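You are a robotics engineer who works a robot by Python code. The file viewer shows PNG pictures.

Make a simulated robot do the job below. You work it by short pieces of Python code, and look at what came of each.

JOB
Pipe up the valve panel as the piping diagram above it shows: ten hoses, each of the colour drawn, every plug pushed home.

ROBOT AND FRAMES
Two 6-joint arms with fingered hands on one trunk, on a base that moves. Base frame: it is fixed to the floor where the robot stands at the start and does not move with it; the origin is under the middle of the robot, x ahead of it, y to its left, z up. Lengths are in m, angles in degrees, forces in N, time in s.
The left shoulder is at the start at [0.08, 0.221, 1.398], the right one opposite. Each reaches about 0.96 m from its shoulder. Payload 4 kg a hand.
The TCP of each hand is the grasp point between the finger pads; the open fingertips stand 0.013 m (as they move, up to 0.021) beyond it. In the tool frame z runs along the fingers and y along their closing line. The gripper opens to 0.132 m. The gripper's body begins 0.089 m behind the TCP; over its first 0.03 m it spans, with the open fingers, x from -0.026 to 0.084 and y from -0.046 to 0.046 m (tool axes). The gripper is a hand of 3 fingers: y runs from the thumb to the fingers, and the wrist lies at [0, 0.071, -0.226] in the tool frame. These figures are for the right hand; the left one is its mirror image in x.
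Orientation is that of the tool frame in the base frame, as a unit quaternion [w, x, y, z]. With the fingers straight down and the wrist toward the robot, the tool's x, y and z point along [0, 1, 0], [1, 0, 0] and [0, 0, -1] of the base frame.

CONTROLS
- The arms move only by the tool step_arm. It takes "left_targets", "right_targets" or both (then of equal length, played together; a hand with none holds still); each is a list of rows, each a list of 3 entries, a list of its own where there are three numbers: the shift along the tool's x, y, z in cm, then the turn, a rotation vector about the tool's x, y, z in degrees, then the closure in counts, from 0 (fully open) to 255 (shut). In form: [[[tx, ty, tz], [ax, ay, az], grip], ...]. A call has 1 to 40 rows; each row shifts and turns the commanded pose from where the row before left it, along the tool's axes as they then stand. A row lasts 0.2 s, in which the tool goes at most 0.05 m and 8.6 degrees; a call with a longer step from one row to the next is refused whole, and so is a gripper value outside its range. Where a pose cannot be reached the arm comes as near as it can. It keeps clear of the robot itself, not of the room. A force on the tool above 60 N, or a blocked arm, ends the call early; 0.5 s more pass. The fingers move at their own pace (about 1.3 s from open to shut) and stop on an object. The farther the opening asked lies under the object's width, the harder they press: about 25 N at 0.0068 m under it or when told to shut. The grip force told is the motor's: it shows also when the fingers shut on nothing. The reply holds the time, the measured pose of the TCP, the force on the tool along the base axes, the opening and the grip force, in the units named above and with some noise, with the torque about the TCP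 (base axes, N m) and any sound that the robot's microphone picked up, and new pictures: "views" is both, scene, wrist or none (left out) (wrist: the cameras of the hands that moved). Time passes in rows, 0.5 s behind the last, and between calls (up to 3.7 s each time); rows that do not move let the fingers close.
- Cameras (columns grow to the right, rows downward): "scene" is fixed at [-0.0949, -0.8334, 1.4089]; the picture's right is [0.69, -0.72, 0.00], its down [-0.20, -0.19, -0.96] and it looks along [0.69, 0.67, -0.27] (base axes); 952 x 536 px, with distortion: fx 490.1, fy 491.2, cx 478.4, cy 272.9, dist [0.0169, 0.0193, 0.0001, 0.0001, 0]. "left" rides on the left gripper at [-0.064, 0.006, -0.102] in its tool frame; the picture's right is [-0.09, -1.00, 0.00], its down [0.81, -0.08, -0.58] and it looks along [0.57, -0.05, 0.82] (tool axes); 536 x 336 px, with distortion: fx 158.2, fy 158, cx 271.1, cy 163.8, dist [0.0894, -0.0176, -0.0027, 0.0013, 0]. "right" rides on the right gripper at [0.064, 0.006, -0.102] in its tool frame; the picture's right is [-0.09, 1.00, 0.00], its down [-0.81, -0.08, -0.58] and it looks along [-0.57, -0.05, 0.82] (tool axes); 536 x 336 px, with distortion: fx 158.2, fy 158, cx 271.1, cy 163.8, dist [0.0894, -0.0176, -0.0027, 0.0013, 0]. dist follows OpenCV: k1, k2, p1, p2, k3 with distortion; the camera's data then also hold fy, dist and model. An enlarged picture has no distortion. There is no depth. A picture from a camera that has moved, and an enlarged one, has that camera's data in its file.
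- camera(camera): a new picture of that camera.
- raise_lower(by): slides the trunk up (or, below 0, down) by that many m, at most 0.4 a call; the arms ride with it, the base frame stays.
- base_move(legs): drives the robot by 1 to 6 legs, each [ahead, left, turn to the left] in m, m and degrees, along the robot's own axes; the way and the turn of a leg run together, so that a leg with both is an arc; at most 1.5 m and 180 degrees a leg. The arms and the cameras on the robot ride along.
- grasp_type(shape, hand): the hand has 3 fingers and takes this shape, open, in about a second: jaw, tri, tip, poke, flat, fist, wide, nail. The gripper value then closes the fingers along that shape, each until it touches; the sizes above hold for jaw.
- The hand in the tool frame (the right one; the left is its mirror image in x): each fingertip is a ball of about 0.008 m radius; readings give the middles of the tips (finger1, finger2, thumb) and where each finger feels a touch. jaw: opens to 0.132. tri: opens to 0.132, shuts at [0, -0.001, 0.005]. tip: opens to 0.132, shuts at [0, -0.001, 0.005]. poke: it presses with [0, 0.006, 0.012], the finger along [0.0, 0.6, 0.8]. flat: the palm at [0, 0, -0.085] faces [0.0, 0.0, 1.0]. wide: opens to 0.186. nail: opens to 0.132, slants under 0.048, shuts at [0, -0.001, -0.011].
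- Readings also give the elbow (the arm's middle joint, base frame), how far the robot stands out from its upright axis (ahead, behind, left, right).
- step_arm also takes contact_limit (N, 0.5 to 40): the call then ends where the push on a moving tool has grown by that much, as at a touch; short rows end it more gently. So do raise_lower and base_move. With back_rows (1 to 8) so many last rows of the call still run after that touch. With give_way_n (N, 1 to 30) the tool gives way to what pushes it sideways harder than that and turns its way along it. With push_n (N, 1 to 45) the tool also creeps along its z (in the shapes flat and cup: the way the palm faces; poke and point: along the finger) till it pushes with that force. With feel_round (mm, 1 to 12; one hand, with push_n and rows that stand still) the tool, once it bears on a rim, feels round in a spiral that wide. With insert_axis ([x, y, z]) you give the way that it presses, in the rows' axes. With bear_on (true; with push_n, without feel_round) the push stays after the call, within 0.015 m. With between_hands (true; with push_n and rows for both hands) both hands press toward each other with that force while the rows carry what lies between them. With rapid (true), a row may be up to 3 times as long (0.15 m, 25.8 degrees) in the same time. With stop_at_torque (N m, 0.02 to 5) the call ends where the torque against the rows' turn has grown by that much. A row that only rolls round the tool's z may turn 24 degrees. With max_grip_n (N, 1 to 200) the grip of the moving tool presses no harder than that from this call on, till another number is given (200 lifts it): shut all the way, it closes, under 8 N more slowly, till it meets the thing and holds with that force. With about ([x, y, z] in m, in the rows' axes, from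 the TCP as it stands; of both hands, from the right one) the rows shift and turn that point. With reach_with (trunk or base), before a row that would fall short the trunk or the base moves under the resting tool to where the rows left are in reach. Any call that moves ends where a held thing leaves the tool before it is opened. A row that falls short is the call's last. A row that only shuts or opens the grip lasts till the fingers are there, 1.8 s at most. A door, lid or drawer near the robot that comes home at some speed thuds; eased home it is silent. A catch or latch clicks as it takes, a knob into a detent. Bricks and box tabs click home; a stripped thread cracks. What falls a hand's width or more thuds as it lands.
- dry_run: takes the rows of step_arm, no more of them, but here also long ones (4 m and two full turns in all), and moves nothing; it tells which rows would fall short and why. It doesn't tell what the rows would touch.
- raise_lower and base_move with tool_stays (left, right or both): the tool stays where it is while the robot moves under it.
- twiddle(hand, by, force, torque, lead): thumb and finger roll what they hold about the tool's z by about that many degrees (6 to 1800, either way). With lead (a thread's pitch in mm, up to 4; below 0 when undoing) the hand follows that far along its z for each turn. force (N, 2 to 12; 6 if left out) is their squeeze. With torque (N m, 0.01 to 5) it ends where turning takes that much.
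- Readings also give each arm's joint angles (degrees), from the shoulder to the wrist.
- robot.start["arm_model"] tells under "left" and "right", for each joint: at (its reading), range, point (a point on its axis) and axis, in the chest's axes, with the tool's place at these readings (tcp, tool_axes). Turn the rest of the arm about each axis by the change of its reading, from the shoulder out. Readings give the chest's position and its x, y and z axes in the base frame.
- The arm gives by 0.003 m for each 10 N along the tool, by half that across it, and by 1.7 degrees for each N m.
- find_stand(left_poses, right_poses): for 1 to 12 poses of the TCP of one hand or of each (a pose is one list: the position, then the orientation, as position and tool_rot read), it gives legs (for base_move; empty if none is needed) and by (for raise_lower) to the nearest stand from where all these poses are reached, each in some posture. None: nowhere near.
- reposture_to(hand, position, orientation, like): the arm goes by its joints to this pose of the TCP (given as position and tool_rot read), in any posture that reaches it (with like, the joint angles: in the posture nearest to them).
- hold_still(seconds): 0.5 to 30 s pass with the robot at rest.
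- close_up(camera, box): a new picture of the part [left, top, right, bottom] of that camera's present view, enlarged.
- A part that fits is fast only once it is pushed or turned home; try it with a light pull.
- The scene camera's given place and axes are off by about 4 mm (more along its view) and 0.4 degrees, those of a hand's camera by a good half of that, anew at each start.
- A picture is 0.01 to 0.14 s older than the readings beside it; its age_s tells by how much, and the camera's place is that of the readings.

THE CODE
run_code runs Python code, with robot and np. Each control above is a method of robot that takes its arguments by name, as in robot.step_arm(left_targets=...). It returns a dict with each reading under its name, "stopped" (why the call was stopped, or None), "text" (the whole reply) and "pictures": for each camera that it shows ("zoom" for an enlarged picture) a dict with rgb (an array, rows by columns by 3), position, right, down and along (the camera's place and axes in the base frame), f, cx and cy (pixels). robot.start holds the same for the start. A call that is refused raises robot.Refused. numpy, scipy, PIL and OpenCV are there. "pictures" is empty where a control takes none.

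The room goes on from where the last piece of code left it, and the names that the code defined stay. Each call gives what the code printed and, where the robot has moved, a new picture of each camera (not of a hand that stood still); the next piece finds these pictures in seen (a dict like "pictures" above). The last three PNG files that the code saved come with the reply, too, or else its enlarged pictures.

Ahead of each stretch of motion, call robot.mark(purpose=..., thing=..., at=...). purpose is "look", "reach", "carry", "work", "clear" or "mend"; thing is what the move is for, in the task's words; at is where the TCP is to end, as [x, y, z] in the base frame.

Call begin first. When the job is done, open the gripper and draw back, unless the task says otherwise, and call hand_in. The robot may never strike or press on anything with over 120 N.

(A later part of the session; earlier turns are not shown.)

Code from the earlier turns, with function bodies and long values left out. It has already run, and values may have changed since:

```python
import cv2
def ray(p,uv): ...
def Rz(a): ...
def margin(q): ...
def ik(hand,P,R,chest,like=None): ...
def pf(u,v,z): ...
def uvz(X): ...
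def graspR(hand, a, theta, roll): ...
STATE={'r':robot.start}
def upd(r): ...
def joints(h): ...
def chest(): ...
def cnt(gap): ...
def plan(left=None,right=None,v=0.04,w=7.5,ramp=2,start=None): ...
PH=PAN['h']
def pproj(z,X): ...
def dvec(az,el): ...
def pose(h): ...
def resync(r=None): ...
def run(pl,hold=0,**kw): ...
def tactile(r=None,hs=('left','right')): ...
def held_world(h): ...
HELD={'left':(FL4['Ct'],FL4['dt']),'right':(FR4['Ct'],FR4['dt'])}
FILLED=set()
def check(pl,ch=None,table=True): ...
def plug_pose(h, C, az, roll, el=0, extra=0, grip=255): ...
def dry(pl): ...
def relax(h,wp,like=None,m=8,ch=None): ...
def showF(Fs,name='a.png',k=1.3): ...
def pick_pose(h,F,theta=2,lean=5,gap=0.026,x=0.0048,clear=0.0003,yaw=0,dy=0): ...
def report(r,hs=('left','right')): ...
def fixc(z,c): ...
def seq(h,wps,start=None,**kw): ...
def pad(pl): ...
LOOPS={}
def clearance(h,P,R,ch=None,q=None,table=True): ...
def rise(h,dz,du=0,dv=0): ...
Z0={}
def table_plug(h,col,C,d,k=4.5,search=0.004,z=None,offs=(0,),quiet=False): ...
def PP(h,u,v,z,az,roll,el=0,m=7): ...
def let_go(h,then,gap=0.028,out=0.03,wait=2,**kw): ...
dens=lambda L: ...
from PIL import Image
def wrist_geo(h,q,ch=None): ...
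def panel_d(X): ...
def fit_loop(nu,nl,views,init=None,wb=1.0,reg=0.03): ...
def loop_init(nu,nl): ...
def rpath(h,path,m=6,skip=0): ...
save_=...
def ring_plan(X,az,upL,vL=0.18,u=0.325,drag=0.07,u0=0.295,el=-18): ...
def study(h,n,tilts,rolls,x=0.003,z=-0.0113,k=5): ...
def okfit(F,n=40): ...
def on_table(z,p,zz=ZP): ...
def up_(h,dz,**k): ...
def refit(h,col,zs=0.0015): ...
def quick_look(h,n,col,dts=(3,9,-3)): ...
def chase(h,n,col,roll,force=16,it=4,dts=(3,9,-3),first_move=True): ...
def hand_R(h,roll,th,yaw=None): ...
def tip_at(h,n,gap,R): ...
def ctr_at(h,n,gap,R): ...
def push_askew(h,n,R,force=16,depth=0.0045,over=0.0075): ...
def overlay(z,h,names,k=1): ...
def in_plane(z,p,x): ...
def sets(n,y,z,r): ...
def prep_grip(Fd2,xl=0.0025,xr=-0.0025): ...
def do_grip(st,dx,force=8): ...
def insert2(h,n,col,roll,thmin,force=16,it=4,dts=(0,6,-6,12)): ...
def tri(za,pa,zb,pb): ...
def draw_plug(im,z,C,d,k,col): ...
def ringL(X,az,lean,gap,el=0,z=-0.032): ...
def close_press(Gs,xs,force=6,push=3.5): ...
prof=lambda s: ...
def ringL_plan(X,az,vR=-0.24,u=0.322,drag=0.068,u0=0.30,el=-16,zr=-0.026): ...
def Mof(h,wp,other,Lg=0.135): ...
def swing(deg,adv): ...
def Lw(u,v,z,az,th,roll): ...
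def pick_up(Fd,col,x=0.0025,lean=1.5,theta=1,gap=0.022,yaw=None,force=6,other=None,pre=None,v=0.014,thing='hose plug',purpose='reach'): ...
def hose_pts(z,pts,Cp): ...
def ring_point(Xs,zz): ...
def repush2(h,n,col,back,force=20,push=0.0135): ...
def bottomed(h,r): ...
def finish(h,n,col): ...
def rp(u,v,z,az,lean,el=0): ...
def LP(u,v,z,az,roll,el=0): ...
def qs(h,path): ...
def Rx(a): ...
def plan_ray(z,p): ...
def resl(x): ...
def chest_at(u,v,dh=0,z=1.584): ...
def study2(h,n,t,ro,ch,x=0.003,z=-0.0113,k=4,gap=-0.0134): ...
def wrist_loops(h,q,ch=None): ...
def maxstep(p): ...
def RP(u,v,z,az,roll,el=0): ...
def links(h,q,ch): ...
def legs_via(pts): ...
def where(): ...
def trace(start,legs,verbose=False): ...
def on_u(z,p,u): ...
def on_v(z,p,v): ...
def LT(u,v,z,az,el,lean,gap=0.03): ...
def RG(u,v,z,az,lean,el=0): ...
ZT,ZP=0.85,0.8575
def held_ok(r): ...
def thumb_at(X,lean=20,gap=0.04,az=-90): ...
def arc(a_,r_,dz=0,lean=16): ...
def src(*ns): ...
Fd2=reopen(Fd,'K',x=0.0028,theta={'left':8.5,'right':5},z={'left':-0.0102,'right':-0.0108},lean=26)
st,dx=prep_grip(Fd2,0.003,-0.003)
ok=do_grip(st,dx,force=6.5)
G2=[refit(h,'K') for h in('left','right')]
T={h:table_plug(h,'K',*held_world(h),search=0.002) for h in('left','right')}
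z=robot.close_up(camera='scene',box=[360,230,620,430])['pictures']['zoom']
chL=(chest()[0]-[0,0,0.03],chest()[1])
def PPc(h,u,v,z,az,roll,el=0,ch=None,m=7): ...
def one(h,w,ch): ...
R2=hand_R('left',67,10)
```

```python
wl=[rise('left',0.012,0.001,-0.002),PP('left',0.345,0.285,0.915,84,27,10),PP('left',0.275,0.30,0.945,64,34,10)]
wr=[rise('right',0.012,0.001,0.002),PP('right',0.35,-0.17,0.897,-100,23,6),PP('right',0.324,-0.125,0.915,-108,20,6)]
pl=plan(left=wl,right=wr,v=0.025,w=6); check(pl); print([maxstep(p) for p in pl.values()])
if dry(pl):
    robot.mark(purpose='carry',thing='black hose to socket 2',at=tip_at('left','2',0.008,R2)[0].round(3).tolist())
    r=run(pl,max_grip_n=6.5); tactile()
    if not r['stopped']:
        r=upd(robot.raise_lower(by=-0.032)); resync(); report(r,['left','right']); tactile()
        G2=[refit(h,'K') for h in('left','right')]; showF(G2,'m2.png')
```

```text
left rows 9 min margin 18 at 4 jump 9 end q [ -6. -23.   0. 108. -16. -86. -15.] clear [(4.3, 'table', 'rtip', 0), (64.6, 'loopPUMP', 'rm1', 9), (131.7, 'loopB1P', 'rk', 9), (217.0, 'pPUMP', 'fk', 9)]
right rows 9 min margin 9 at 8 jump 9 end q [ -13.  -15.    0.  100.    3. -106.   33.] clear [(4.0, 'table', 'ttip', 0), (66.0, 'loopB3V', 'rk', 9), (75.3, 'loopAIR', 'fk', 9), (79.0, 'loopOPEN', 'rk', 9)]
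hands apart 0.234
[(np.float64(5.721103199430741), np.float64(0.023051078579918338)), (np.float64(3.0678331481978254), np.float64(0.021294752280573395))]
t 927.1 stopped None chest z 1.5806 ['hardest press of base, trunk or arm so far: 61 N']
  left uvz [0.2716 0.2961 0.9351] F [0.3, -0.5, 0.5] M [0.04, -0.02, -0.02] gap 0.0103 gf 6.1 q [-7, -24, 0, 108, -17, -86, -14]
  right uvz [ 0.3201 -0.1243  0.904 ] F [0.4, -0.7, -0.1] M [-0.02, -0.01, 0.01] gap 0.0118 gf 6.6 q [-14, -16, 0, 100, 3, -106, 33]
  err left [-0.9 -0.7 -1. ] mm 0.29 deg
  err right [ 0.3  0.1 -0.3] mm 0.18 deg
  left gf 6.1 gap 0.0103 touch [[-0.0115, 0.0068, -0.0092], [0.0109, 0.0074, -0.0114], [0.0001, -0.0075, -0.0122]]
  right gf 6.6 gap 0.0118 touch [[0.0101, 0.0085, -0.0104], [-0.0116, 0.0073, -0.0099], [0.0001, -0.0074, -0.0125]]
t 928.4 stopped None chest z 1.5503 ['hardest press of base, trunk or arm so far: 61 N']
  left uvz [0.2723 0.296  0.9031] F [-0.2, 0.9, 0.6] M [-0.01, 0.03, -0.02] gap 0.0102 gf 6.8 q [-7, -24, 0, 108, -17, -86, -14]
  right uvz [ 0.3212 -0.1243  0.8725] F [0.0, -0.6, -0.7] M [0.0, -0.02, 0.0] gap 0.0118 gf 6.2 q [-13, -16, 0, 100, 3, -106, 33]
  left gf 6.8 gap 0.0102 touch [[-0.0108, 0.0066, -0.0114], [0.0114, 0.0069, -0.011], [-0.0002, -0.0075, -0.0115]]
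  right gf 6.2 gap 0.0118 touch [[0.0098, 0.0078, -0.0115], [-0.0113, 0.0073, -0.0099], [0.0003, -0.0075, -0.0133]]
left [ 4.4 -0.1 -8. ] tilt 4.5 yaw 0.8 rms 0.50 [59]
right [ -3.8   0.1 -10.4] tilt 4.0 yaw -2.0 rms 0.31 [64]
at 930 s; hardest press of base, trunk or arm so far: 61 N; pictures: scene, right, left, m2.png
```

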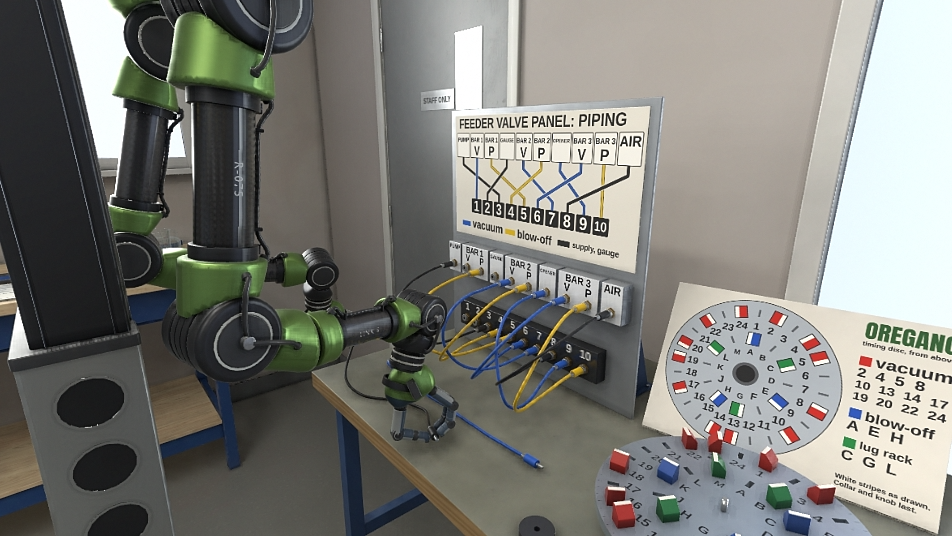

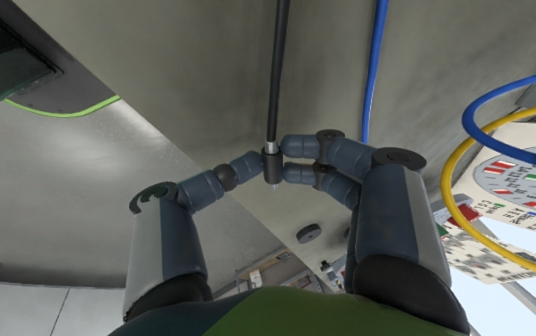

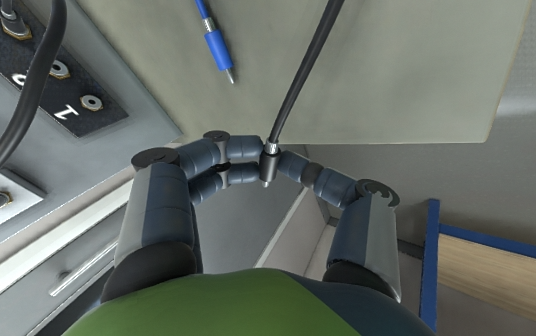

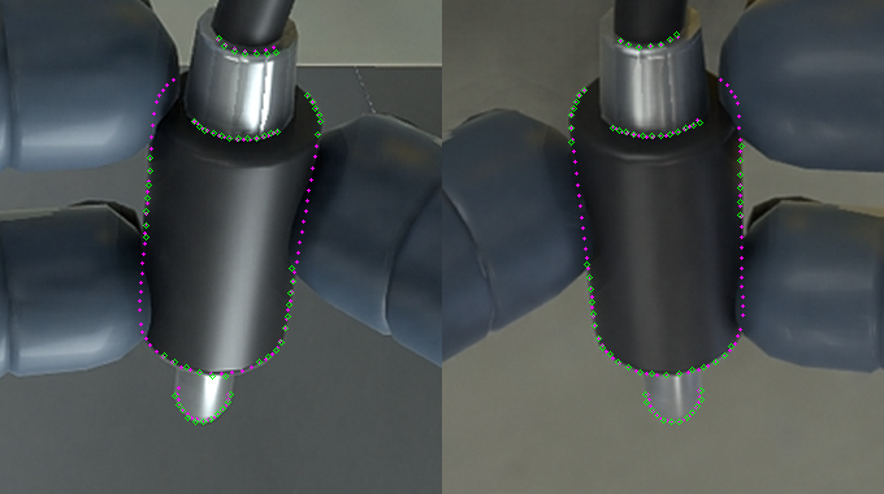

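```python
HELD['left']=(np.array([0.0037,0.0,-0.0091]),HELD['left'][1]); Z0['left']=-0.0091
for t,ro in[(8,68),(10,68),(10,70),(8,70)]: study2('left','2',t,ro,chest(),x=0.0037,z=-0.0091,k=3)
R2=hand_R('left',68,9)
wl=[PP('left',0.20,0.298,0.915,42,47,8),PP('left',0.14,0.268,0.912,25,56,5),PP('left',0.09,0.212,0.922,10,65,2),tip_at('left','2',0.02,R2),tip_at('left','2',0.008,R2)]
wr=[PP('right',0.324,v_,0.887,-108,20,6) for v_ in(-0.118,-0.112,-0.114,-0.122,-0.122)]
pl=plan(left=wl,right=wr,v=0.025,w=6); check(pl); print([maxstep(p) for p in pl.values()]); print(dry(pl))
```

```text
left 2 8 68 m 28 [3, 35, 0, 30, 32, -62, -102] [(10.4, 'lowblock', 'fdj'), (17.9, 's1', 'tdj'), (25.2, 'p3', 'rtip')] (18.6, 'pPUMP', 'wcyl')
left 2 10 68 m 32 [3, 32, 0, 34, 32, -63, -99] [(10.7, 'lowblock', 'fdj'), (18.3, 's1', 'tdj'), (24.7, 'p3', 'rtip')] (19.6, 'pPUMP', 'wcyl')
left 2 10 70 m 29 [4, 33, 0, 31, 34, -62, -102] [(10.7, 'lowblock', 'fdj'), (19.2, 's1', 'tdj'), (25.2, 'p3', 'rtip')] (24.7, 'pPUMP', 'wcyl')
left 2 8 70 m 22 [4, 37, 0, 24, 35, -61, -105] [(10.4, 'lowblock', 'fdj'), (18.7, 's1', 'tp'), (25.7, 'p3', 'rtip')] (23.5, 'pPUMP', 'wcyl')
left rows 17 min margin 29 at 0 jump 9 end q [  3.  27.   0.  43.  30. -67. -97.] clear [(0.4, 'loopPUMP', 'flange2', 15), (17.3, 'pPUMP', 'wrist', 17), (18.6, 's2', 'ftip', 17), (20.4, 'table', 'tk', 10)]
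right rows 17 min margin 8 at 4 jump 1 end q [ -15.  -15.    0.  100.    2. -107.   34.] clear [(20.7, 'table', 'ttip', 0), (67.2, 'loopB3V', 'rk', 9), (79.4, 'loopAIR', 'fk', 16), (82.2, 'loopOPEN', 'fk', 16)]
hands apart 0.238
[(np.float64(5.8359364281644845), np.float64(0.024316448846566478)), (np.float64(0.23541836371664027), np.float64(0.0031079351829818424))]
True
at 935 s; hardest press of base, trunk or arm so far: 61 N; pictures: scene
```

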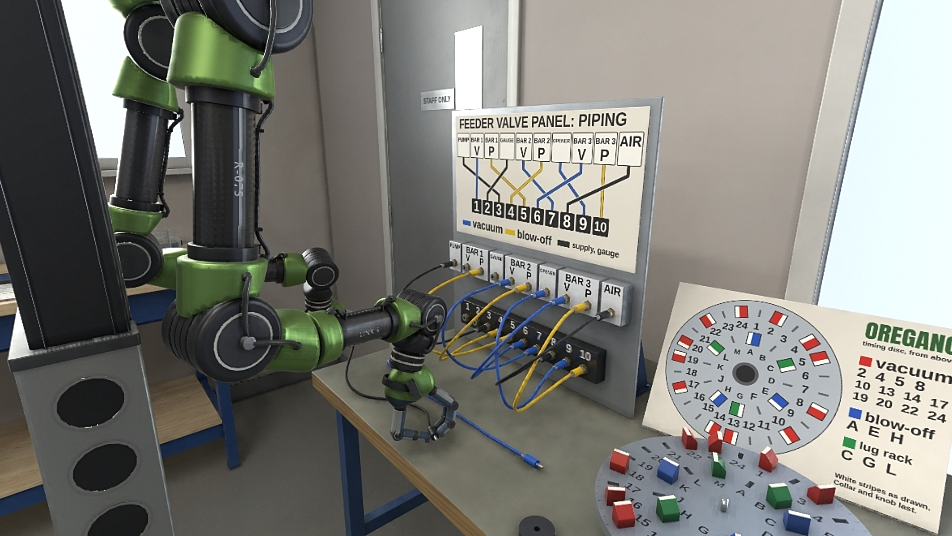

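```python
robot.mark(purpose='carry',thing='black hose to socket 2',at=tip_at('left','2',0.008,R2)[0].round(3).tolist())
r=run(pl,max_grip_n=6.5); tactile()
if not r['stopped'] and r['left_finger_gap']>0.008:
    ok=insert2('left','2','K',68,9,force=18)
```

```text
t 939.4 stopped None chest z 1.5517 ['hardest press of base, trunk or arm so far: 61 N']
  left uvz [0.0374 0.1419 0.9315] F [-0.7, 0.1, -0.1] M [0.02, -0.03, 0.0] gap 0.01 gf 4.4 q [3, 26, 0, 46, 30, -68, -96]
  right uvz [ 0.3194 -0.121   0.8765] F [-0.9, -0.4, 0.0] M [0.02, 0.01, -0.02] gap 0.0117 gf 6.7 q [-15, -16, 0, 100, 2, -107, 35]
  err left [-0.9 -1.2  0.8] mm 0.21 deg
  err right [ 0.7  0.1 -0.2] mm 0.25 deg
  left gf 4.4 gap 0.01 touch [[-0.009, 0.007, -0.0111], [0.0107, 0.0072, -0.0112], [0.0, -0.0075, -0.0122]]
  right gf 6.7 gap 0.0117 touch [[0.0092, 0.0077, -0.0109], [-0.0106, 0.0077, -0.0106], [0.0005, -0.0079, -0.0124]]
left anchor [1.2 1.2 0.5] [ 4.8  0.3 -8.6] tilt 5.1 yaw -1.1 rms 0.48 [57] dev 2.0
left 2 tip u,v,z mm [ 6.6 -0.2  0.7] az 4.4 el -0.1
  turn 1.8 wrist 20
940.9 None [-2.9  0.   0.1] 0.0099
941.9 None [-4.5 -0.7  0. ] 0.0099 lat 0.0018150031912914494
t 943.4 stopped None chest z 1.548 ['heard: snap', 'hardest press of base, trunk or arm so far: 61 N']
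  left uvz [0.0165 0.1434 0.9297] F [-16.0, 0.5, 2.9] M [-0.02, -0.2, 0.06] gap 0.0094 gf 17.3 q [3, 33, 0, 32, 32, -63, -101]
  left gf 17.3 gap 0.0094 touch [[-0.0102, 0.008, -0.0116], [0.0143, 0.0084, -0.0082], [0.0002, -0.0062, -0.0116]]
left 2 tip u,v,z mm [-13.4  -2.4  -1.6] az -0.5 el -0.4
in 2
at 943 s; hardest press of base, trunk or arm so far: 61 N; pictures: scene, right, left, m2.png
```

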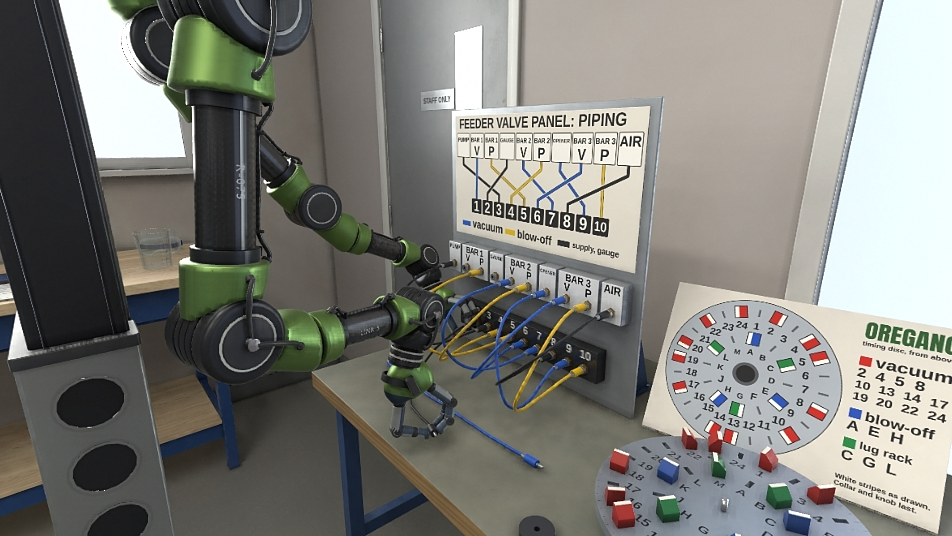

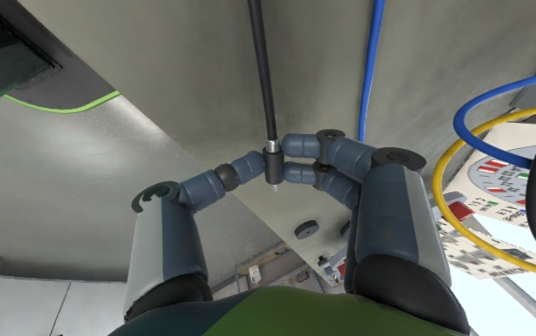

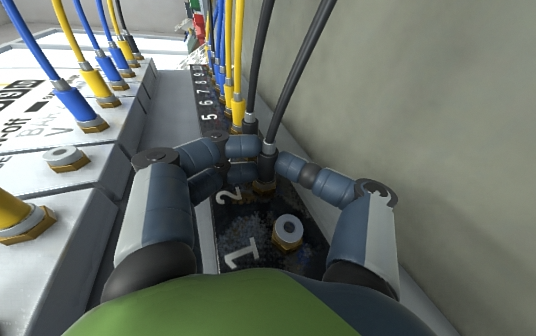

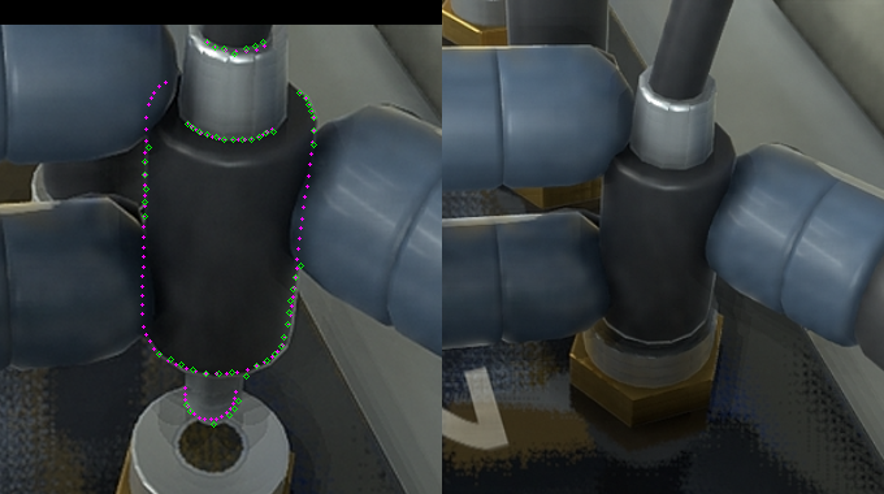

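```python
print(FILLED)
def LW(u,v,z,az,roll,th=10,g=0.026,h='left',ch=None): return relax(h,(pf(u,v,z),graspR(h,dvec(PH+np.radians(az),0),th,roll),cnt(g)),m=7,ch=ch)
L=let_go('left',[LW(0.04,0.235,0.932,0,66,14),LW(0.11,0.315,0.925,20,55,10),LW(0.21,0.34,0.92,55,40,5)],gap=0.026,out=0.024,v=0.035,w=7)
wr=[PP('right',0.33,-0.06,0.905,-102,22,8),PP('right',0.322,-0.01,0.945,-86,26,18)]
Rr=seq('right',wr,v=0.016,w=4); Rr=[Rr[0]]*7+Rr
pl=pad({'left':L,'right':Rr}); check(pl); print([maxstep(p) for p in pl.values()],len(L),len(Rr))
for w in L[1:]: one('left',w,chest())
```

```text
{'3', '10', 'B1P', 'B2P', '9', 'PUMP', '6', 'B3P', '2', '4', '5', '7', '8', 'B3V', 'OPEN', 'B2V', 'AIR'}
left rows 19 min margin 19 at 0 jump 12 end q [ 16. -12.   0. 102.  -3. -88. -47.] clear [(-4.2, 's2', 'ftip', 0), (-2.9, 'p2', 'rtip', 0), (2.8, 'lowblock', 'fdj', 0), (8.5, 'loopPUMP', 'wrist', 1)]
right rows 19 min margin 7 at 0 jump 3 end q [ -45.  -16.    0.  108.   -8. -108.   42.] clear [(24.7, 'table', 'ttip', 0), (67.7, 'loopB3V', 'rk', 9), (71.8, 'loopB2V', 'rk', 14), (78.2, 'loopB2P', 'rk', 15)]
hands apart 0.212
[(np.float64(6.8993490695303255), np.float64(0.034490371863230604)), (np.float64(3.695381424121314), np.float64(0.014779978987352005))] 17 20
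[0.016 0.143 0.93 ] m 28 [3, 34, 0, 30, 32, -62, -101] [(-2.7, 'p2', 'ftip'), (-0.5, 's2', 'ftip'), (8.5, 'loopPUMP', 'wrist')] [(13.0, 'PUMP'), (121.5, 'B1P')]
[0.018 0.144 0.93 ] m 30 [3, 34, 0, 32, 32, -63, -101] [(-2.6, 'p2', 'ftip'), (1.3, 's2', 'ftip'), (9.3, 'loopPUMP', 'wrist')] [(13.8, 'PUMP'), (122.0, 'B1P')]
[0.018 0.145 0.93 ] m 30 [3, 34, 0, 32, 32, -63, -101] [(-2.4, 'p2', 'ftip'), (1.4, 's2', 'ftip'), (10.3, 'loopPUMP', 'wrist')] [(14.7, 'PUMP'), (122.9, 'B1P')]
[0.021 0.155 0.936] m 34 [4, 32, 0, 36, 31, -66, -101] [(3.8, 'p2', 'ttip'), (7.7, 's2', 'ftip'), (16.5, 'loopPUMP', 'flange2')] [(22.8, 'PUMP'), (130.9, 'B1P')]
[0.027 0.177 0.938] m 39 [7, 29, 0, 41, 30, -68, -100] [(15.8, 's1', 'ftip'), (19.7, 'p2', 'rtip'), (22.4, 'lowblock', 'fdj')] [(38.6, 'PUMP'), (149.6, 'B1P')]
[0.034 0.211 0.935] m 44 [10, 26, 0, 46, 29, -70, -100] [(21.9, 's1', 'ftip'), (29.7, 'lowblock', 'fdj'), (37.3, 'table', 'tk')] [(65.0, 'PUMP'), (177.7, 'B1P')]
[0.043 0.243 0.931] m 44 [13, 22, 0, 52, 27, -71, -99] [(35.6, 'table', 'tk'), (41.6, 'lowblock', 'fdj'), (48.8, 's1', 'ftip')] [(88.7, 'PUMP'), (202.7, 'B1P')]
[0.062 0.272 0.929] m 41 [16, 17, 0, 62, 23, -74, -94] [(40.0, 'table', 'tk'), (47.0, 'loopPUMP', 'rk'), (69.5, 'lowblock', 'fdj')] [(104.9, 'PUMP'), (219.2, 'B1P')]
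[0.085 0.297 0.927] m 39 [18, 12, 0, 70, 19, -76, -90] [(46.2, 'loopPUMP', 'rk'), (52.5, 'table', 'tm'), (89.6, 'pPUMP', 'fk')] [(120.1, 'PUMP'), (232.9, 'B1P')]
[0.111 0.315 0.925] m 38 [20, 6, 0, 79, 15, -77, -84] [(46.2, 'loopPUMP', 'rk'), (60.9, 'table', 'tdj'), (110.9, 'pPUMP', 'fk')] [(129.9, 'PUMP'), (239.5, 'B1P')]
[0.131 0.324 0.924] m 36 [20, 2, 0, 85, 11, -79, -78] [(46.7, 'loopPUMP', 'rk'), (64.2, 'table', 'ttip'), (126.6, 'pPUMP', 'fk')] [(134.7, 'PUMP'), (240.2, 'B1P')]
[0.152 0.332 0.922] m 34 [20, -2, 0, 90, 7, -81, -71] [(48.9, 'loopPUMP', 'rk'), (65.9, 'table', 'ttip'), (142.2, 'pPUMP', 'fk')] [(139.9, 'PUMP'), (240.5, 'B1P')]
[0.172 0.337 0.921] m 32 [19, -6, 0, 95, 4, -83, -64] [(52.4, 'loopPUMP', 'rk'), (67.4, 'table', 'ttip'), (157.1, 'pPUMP', 'fk')] [(144.6, 'PUMP'), (239.3, 'B1P')]
[0.191 0.34  0.92 ] m 30 [18, -9, 0, 99, 1, -85, -56] [(55.5, 'loopPUMP', 'rk'), (68.2, 'table', 'ttip'), (166.4, 'loopB1P', 'rk')] [(148.2, 'PUMP'), (236.6, 'B1P')]
[0.204 0.34  0.92 ] m 28 [16, -11, 0, 101, -2, -87, -50] [(57.7, 'loopPUMP', 'rk'), (68.2, 'table', 'ttip'), (166.7, 'loopB1P', 'rk')] [(149.9, 'PUMP'), (233.4, 'B1P')]
[0.21 0.34 0.92] m 27 [16, -12, 0, 102, -3, -88, -47] [(58.4, 'loopPUMP', 'rk'), (68.0, 'table', 'ttip'), (166.5, 'loopB1P', 'rk')] [(150.6, 'PUMP'), (231.5, 'B1P')]
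at 943 s; hardest press of base, trunk or arm so far: 61 N; pictures: none, as the robot has not moved
```

```python
if dry(pl):
    robot.mark(purpose='carry',thing='black hose to GAUGE',at=tip_at('right','GAUGE',0.008,hand_R('right',5,4))[0].round(3).tolist())
    r=run(pl,max_grip_n=6.5); tactile(hs=['right'])
    if not r['stopped'] and r['right_finger_gap']>0.008:
        r=upd(robot.raise_lower(by=0.03)); resync(); report(r,['left','right'])
        G2=[refit('right','K')]; showF(G2,'m2.png')
        z=robot.close_up(camera='scene',box=[360,230,620,430])['pictures']['zoom']; save_(z,'m1.png',1.2)
```

```text
t 947.7 stopped None chest z 1.5482 ['hardest press of base, trunk or arm so far: 61 N']
  left uvz [0.2122 0.3406 0.9204] F [-0.1, -0.4, -0.2] M [0.01, 0.04, 0.04] gap 0.0257 gf 0.0 q [16, -14, 0, 104, -2, -87, -48]
  right uvz [ 0.3171 -0.0089  0.9343] F [0.2, 0.6, -0.5] M [-0.04, -0.04, 0.04] gap 0.0105 gf 6.3 q [-46, -16, 0, 109, -8, -107, 43]
  err left [-2.1  0.8  0.4] mm 0.48 deg
  err right [ 0.5  0.7 -0.6] mm 0.18 deg
  right gf 6.3 gap 0.0105 touch [[0.0085, 0.0074, -0.011], [-0.0106, 0.0065, -0.0119], [0.0001, -0.0072, -0.0126]]
t 949.0 stopped None chest z 1.5773 ['hardest press of base, trunk or arm so far: 61 N']
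  left uvz [0.2117 0.3406 0.9492] F [0.3, 0.4, -0.2] M [0.01, 0.01, -0.02] gap 0.0257 gf 0.1 q [16, -14, 0, 104, -2, -87, -48]
  right uvz [ 0.3179 -0.0097  0.9642] F [0.2, -0.4, 0.4] M [-0.01, 0.01, 0.02] gap 0.0098 gf 6.8 q [-46, -16, 0, 109, -8, -108, 43]
right [ -4.4   0.6 -10.2] tilt -5.7 yaw -3.0 rms 0.36 [64]
at 951 s; hardest press of base, trunk or arm so far: 61 N; pictures: scene, right, left, m2.png, m1.png
```

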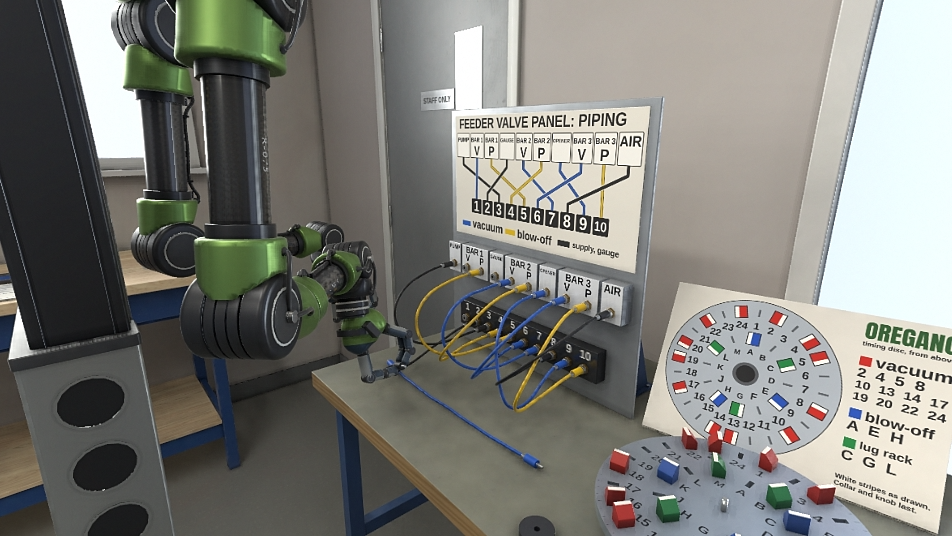

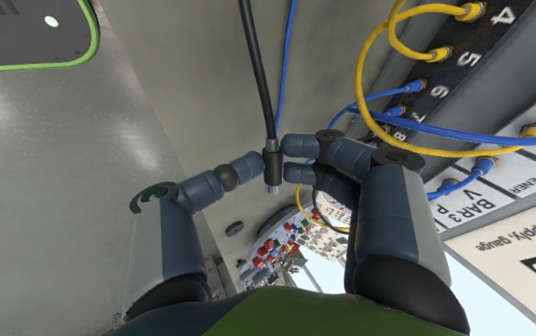

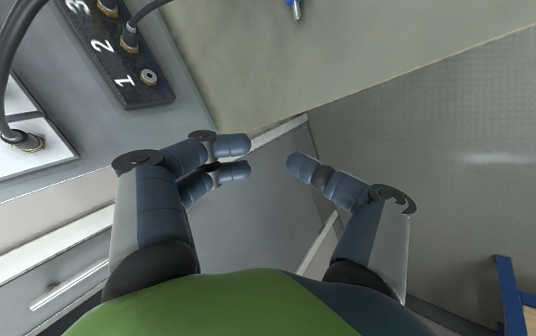

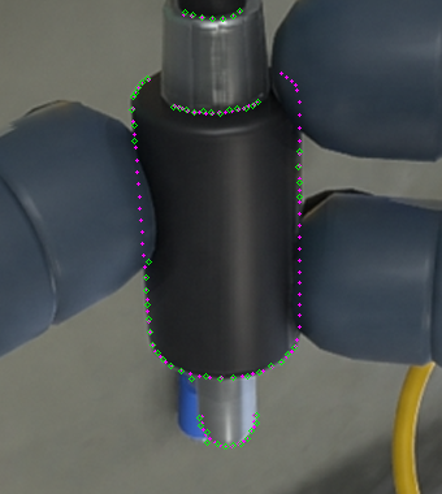

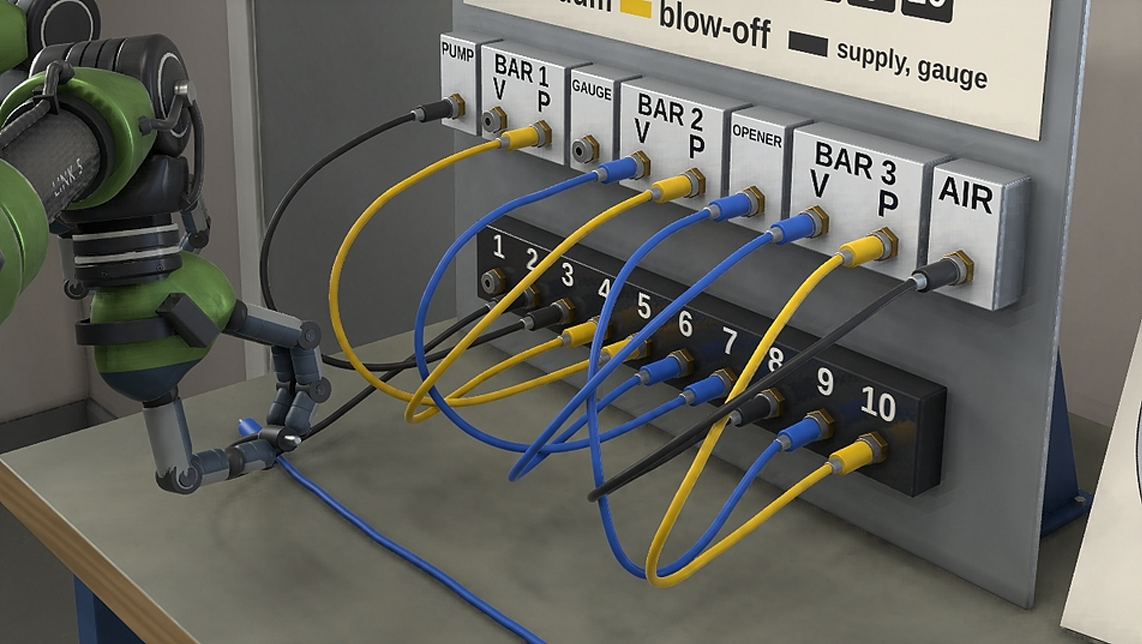

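```python
C,d=held_world('right'); dd=Rz(PH).T@d; print(uvz(C),np.degrees(np.arctan2(dd[1],dd[0])),np.degrees(np.arcsin(dd[2])))
Z0['right']=-0.0102
RG_=hand_R('right',5,2.5)
wr=[PP('right',0.29,0.03,1.025,-60,25,34),PP('right',0.22,0.062,1.08,-32,17,34),PP('right',0.135,0.078,1.098,-9,8,14),relax('right',tip_at('right','GAUGE',0.025,RG_),m=6),relax('right',tip_at('right','GAUGE',0.008,RG_),m=6)]
for w in wr:
    one('right',w,chest()); dd=Rz(PH).T@(w[1]@HELD['right'][1]); print('   az %.0f el %.0f'%(np.degrees(np.arctan2(dd[1],dd[0])),np.degrees(np.arcsin(dd[2]))))
pl=plan(right=wr,v=0.025,w=6); pl['right']=rpath('right',pl['right'],m=5); check(pl); print(maxstep(pl['right']))
```

```text
[ 0.323  -0.0118  0.9739] -93.35847962197525 18.675278977232225
[0.287 0.031 1.014] m 9 [-51, -16, 0, 114, -27, -106, 11] [(73.8, 'loopB2V', 'ftip'), (93.3, 'loopB2P', 'ftip'), (107.2, 'loopB1P', 'rdj')] [(210.6, 'B2V'), (236.0, 'B2P')]
   az -61 el 30
[0.218 0.063 1.069] m 8 [-46, -7, 0, 113, -40, -107, -27] [(50.9, 'loopB2V', 'ttip'), (84.8, 'loopB1P', 'rdj'), (89.1, 'loopB2P', 'tdj')] [(199.2, 'B2V'), (225.7, 'B1P')]
   az -31 el 39
[0.138 0.079 1.087] m 7 [-34, 11, 0, 101, -36, -108, -65] [(28.3, 'loopB2V', 'tdj'), (58.0, 'loopB1P', 'fdj'), (66.5, 'loopB2P', 'tk')] [(175.9, 'B2V'), (198.2, 'B1P')]
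   az -3 el 25
[0.055 0.084 1.061] m 7 [-29, 34, 0, 62, -34, -108, -71] [(5.1, 'loopB2V', 'tm'), (8.7, 'pB1P', 'fm1'), (9.5, 'loopB1P', 'fm1')] [(140.6, 'B1P'), (150.7, 'B2V')]
   az -1 el 8
[0.038 0.084 1.061] m 9 [-28, 38, 0, 57, -34, -106, -70] [(3.5, 'pB1P', 'fm1'), (4.0, 'pB2V', 'tm'), (6.2, 'loopB2V', 'tm')] [(138.7, 'B1P'), (150.9, 'B2V')]
   az -1 el 8
right rows 22 min margin 5 at 18 jump 12 end q [ -28.   38.    0.   57.  -34. -106.  -70.] clear [(3.5, 'pB1P', 'fm1', 22), (4.0, 'pB2V', 'tm', 22), (5.3, 'loopB2V', 'tm', 21), (7.7, 'loopB1P', 'fm1', 21)]
hands apart 0.188
(np.float64(5.785507805616122), np.float64(0.024105202302684592))
at 951 s; hardest press of base, trunk or arm so far: 61 N; pictures: none, as the robot has not moved
```

```python
if dry(pl):
    robot.mark(purpose='carry',thing='black hose to GAUGE',at=pl['right'][-1][0].round(3).tolist())
    r=run(pl,max_grip_n=6.5); tactile(hs=['right'])
    if not r['stopped'] and r['right_finger_gap']>0.007:
        ok=insert2('right','GAUGE','K',5,2.0,force=16,dts=(0,-6,6,-12))
```

```text
t 961.4 stopped None chest z 1.5777 ['hardest press of base, trunk or arm so far: 61 N']
  right uvz [0.0373 0.087  1.0612] F [1.3, -0.1, 0.0] M [0.01, 0.02, -0.01] gap 0.0099 gf 4.3 q [-28, 36, 0, 59, -34, -107, -71]
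  err right [1.  2.5 0.4] mm 0.19 deg
  right gf 4.3 gap 0.0099 touch [[0.0082, 0.0083, -0.0119], [-0.0114, 0.0061, -0.0104], [-0.0001, -0.0071, -0.0119]]
right anchor [ 0.4 -0.4  0.5] [-5.6  0.4 -9.6] tilt -10.4 yaw -3.5 rms 0.73 [58] dev 4.8
right GAUGE tip u,v,z mm [5.9 1.8 2.5] az -1.6 el 12.8
  turn 0.6 wrist 24
962.5 None [-1.7  0.2  0.9] 0.0099
963.9 None [-2.4  0.5 -0.8] 0.0099 lat 0.005683942082790606
t 965.2 stopped None chest z 1.5762 ['heard: snap', 'hardest press of base, trunk or arm so far: 61 N']
  right uvz [0.017  0.0834 1.0647] F [-13.7, 1.8, -0.2] M [-0.04, -0.13, -0.01] gap 0.0096 gf 16.0 q [-27, 41, 0, 52, -34, -104, -71]
  right gf 16.0 gap 0.0096 touch [[0.0098, 0.0084, -0.012], [-0.0123, 0.0077, -0.0103], [-0.0001, -0.006, -0.012]]
right GAUGE tip u,v,z mm [-14.7  -0.7  -0.5] az 0.1 el -0.3
in GAUGE
at 965 s; hardest press of base, trunk or arm so far: 61 N; pictures: scene, right, m2.png
```

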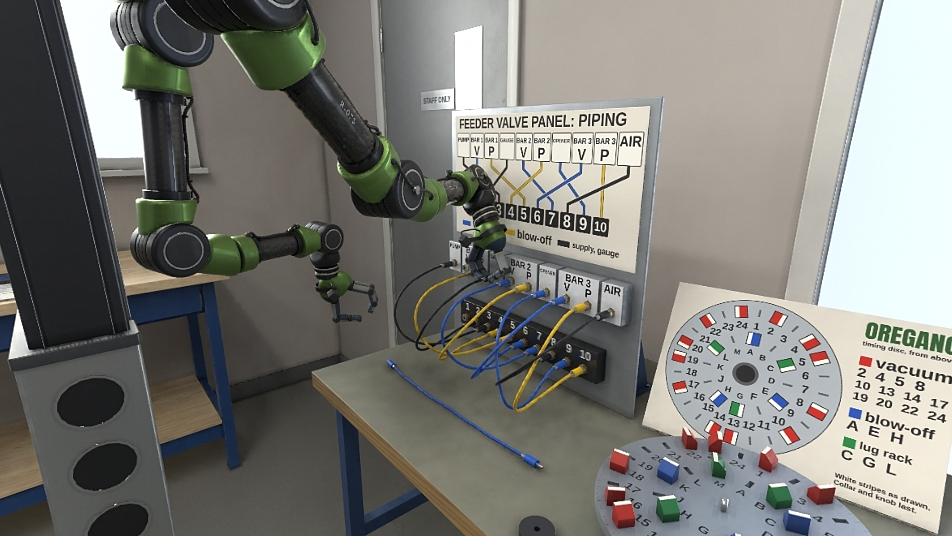

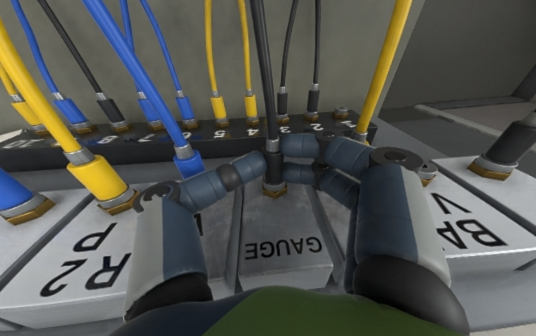

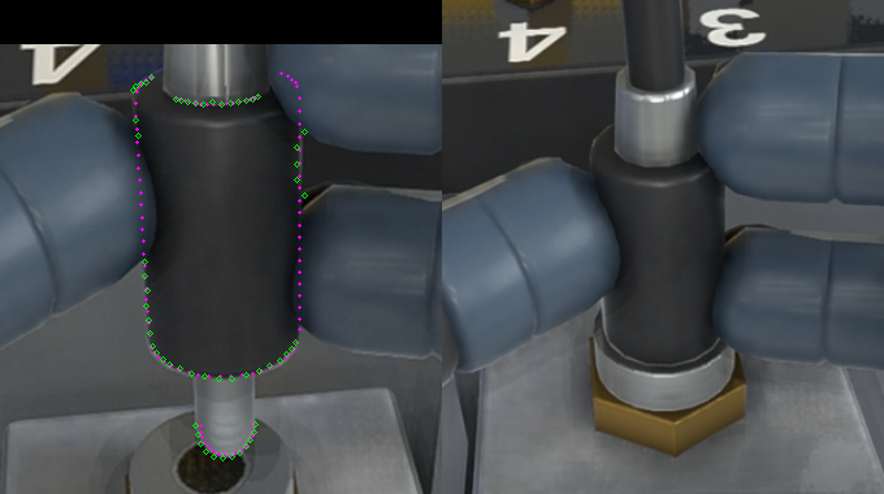

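```python
zs=fixc(robot.close_up(camera='scene',box=[360,230,620,490])['pictures']['zoom'],'scene'); 
im=cv2.resize(zs['rgb'],None,fx=2,fy=2,interpolation=cv2.INTER_CUBIC)
for k,L in LOOPS.items():
    W=np.array([pf(*p) for p in L]); 
    for p in pproj(zs,W)[::2]: cv2.circle(im,(int(p[0]*2),int(p[1]*2)),2,(255,0,0),-1)
Image.fromarray(im).save('m1.png'); print(im.shape)
for C in(pf(0.215,0.225,ZP),pf(0.216,-0.269,ZP)): print(pproj(zs,C)*2)
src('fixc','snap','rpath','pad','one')
```

```text
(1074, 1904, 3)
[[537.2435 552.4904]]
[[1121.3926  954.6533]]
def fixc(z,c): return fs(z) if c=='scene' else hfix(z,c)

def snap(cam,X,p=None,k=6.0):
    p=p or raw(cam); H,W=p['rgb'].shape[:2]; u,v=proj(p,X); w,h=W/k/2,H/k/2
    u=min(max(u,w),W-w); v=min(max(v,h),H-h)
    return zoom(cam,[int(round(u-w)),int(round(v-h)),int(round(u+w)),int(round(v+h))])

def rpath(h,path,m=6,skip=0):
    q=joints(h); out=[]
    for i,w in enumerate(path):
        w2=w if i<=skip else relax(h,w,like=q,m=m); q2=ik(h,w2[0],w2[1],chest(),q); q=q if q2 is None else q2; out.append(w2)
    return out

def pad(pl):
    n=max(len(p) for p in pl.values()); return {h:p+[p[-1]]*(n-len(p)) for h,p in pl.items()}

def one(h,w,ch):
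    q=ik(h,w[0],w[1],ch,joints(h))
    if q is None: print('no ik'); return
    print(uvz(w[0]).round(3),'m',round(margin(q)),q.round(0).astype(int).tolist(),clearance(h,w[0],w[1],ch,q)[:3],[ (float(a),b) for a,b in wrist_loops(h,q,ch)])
at 965 s; hardest press of base, trunk or arm so far: 61 N; pictures: m1.png
```

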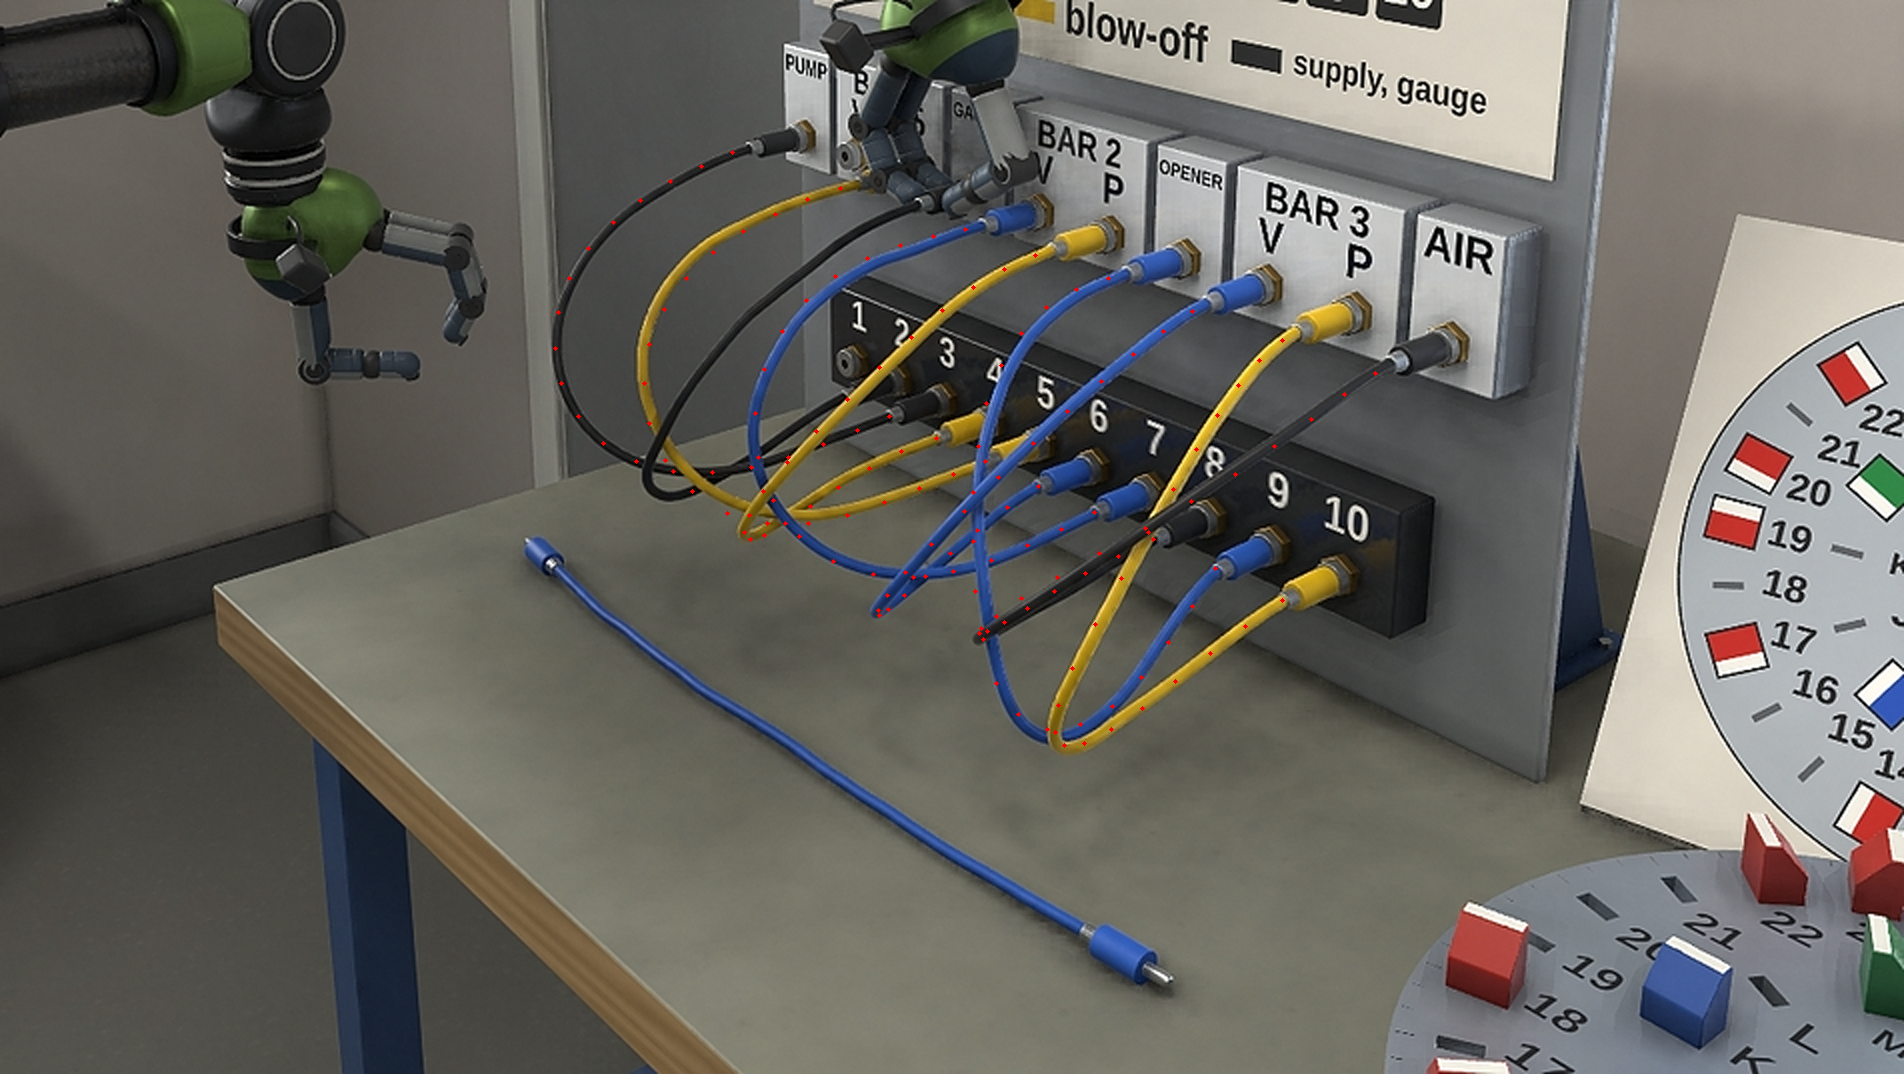

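```python
pts=np.array([(915,205),(850,235),(790,275),(730,325),(685,380),(657,435),(648,475),(660,495),(690,495),(740,470),(790,435),(845,400)])/2
L=fit_loop('GAUGE','2',[(zs,pts)],init=loop_init('GAUGE','2')); LOOPS['GAUGE']=dens(L)
CL=on_table(zs,np.array([541,553])/2) if False else pf(0.215,0.225,ZP)
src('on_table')
o1,v1=ray(zs,np.array([541,553])/2); CL=o1+v1*(ZP-o1[2])/v1[2]; o1,v1=ray(zs,np.array([1122,954])/2); CR=o1+v1*(ZP-o1[2])/v1[2]; print(uvz(CL),uvz(CR))
for h,C,az in(('left',CL,80),('right',CR,-92)):
    for lean in(3,8,12,16,20,25):
        e=pick_pose(h,dict(C=C,d=dvec(PH+np.radians(az),0)),theta=1,lean=lean,gap=0.022,x=0.002,clear=0.0006); print(h,lean,end=' '); one(h,e,chest())
```

```text
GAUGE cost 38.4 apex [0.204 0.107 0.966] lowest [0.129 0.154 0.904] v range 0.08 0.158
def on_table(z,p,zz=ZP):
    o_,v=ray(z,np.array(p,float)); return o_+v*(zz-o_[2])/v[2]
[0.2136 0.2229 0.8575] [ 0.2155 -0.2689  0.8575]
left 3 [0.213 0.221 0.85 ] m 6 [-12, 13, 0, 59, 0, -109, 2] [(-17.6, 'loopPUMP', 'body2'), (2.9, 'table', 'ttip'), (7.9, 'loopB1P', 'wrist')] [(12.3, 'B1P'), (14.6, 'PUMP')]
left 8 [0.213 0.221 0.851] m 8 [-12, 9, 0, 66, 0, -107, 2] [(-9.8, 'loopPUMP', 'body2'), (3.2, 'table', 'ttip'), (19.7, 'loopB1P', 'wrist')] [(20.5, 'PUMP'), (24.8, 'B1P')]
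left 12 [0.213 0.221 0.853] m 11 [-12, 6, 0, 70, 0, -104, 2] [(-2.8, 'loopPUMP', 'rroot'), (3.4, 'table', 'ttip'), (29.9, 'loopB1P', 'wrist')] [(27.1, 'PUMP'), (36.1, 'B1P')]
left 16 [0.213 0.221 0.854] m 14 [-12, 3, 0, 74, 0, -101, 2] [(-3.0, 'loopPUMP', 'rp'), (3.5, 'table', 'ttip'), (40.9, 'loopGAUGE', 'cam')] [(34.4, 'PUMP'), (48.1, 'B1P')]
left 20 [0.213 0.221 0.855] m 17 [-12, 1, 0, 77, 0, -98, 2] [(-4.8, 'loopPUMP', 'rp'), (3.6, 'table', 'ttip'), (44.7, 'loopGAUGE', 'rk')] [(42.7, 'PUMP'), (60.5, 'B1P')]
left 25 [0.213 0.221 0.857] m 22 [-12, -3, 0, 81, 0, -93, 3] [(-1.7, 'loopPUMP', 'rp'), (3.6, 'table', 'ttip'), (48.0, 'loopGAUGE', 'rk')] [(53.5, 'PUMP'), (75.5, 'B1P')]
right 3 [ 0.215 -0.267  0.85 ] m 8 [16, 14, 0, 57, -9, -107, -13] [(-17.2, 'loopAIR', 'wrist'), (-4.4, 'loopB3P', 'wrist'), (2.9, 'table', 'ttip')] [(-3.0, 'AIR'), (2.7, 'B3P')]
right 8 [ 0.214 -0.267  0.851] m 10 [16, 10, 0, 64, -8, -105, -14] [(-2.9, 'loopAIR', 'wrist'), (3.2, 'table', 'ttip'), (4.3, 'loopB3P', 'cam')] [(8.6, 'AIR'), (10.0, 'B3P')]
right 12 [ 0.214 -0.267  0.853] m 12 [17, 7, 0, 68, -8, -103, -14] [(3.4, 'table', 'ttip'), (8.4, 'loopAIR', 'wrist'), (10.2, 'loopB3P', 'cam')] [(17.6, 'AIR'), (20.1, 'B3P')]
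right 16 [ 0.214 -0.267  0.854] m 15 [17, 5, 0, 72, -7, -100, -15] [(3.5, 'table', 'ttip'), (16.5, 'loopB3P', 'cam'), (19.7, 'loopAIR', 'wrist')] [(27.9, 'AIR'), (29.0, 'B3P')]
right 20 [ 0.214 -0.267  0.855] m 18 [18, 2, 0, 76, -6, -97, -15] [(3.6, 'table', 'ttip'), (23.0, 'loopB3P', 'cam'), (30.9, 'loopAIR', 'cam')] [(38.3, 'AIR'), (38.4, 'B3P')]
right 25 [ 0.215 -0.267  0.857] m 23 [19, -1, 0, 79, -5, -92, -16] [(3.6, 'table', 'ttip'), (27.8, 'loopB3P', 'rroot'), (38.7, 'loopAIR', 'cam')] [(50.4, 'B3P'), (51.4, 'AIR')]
at 965 s; hardest press of base, trunk or arm so far: 61 N; pictures: none, as the robot has not moved
```

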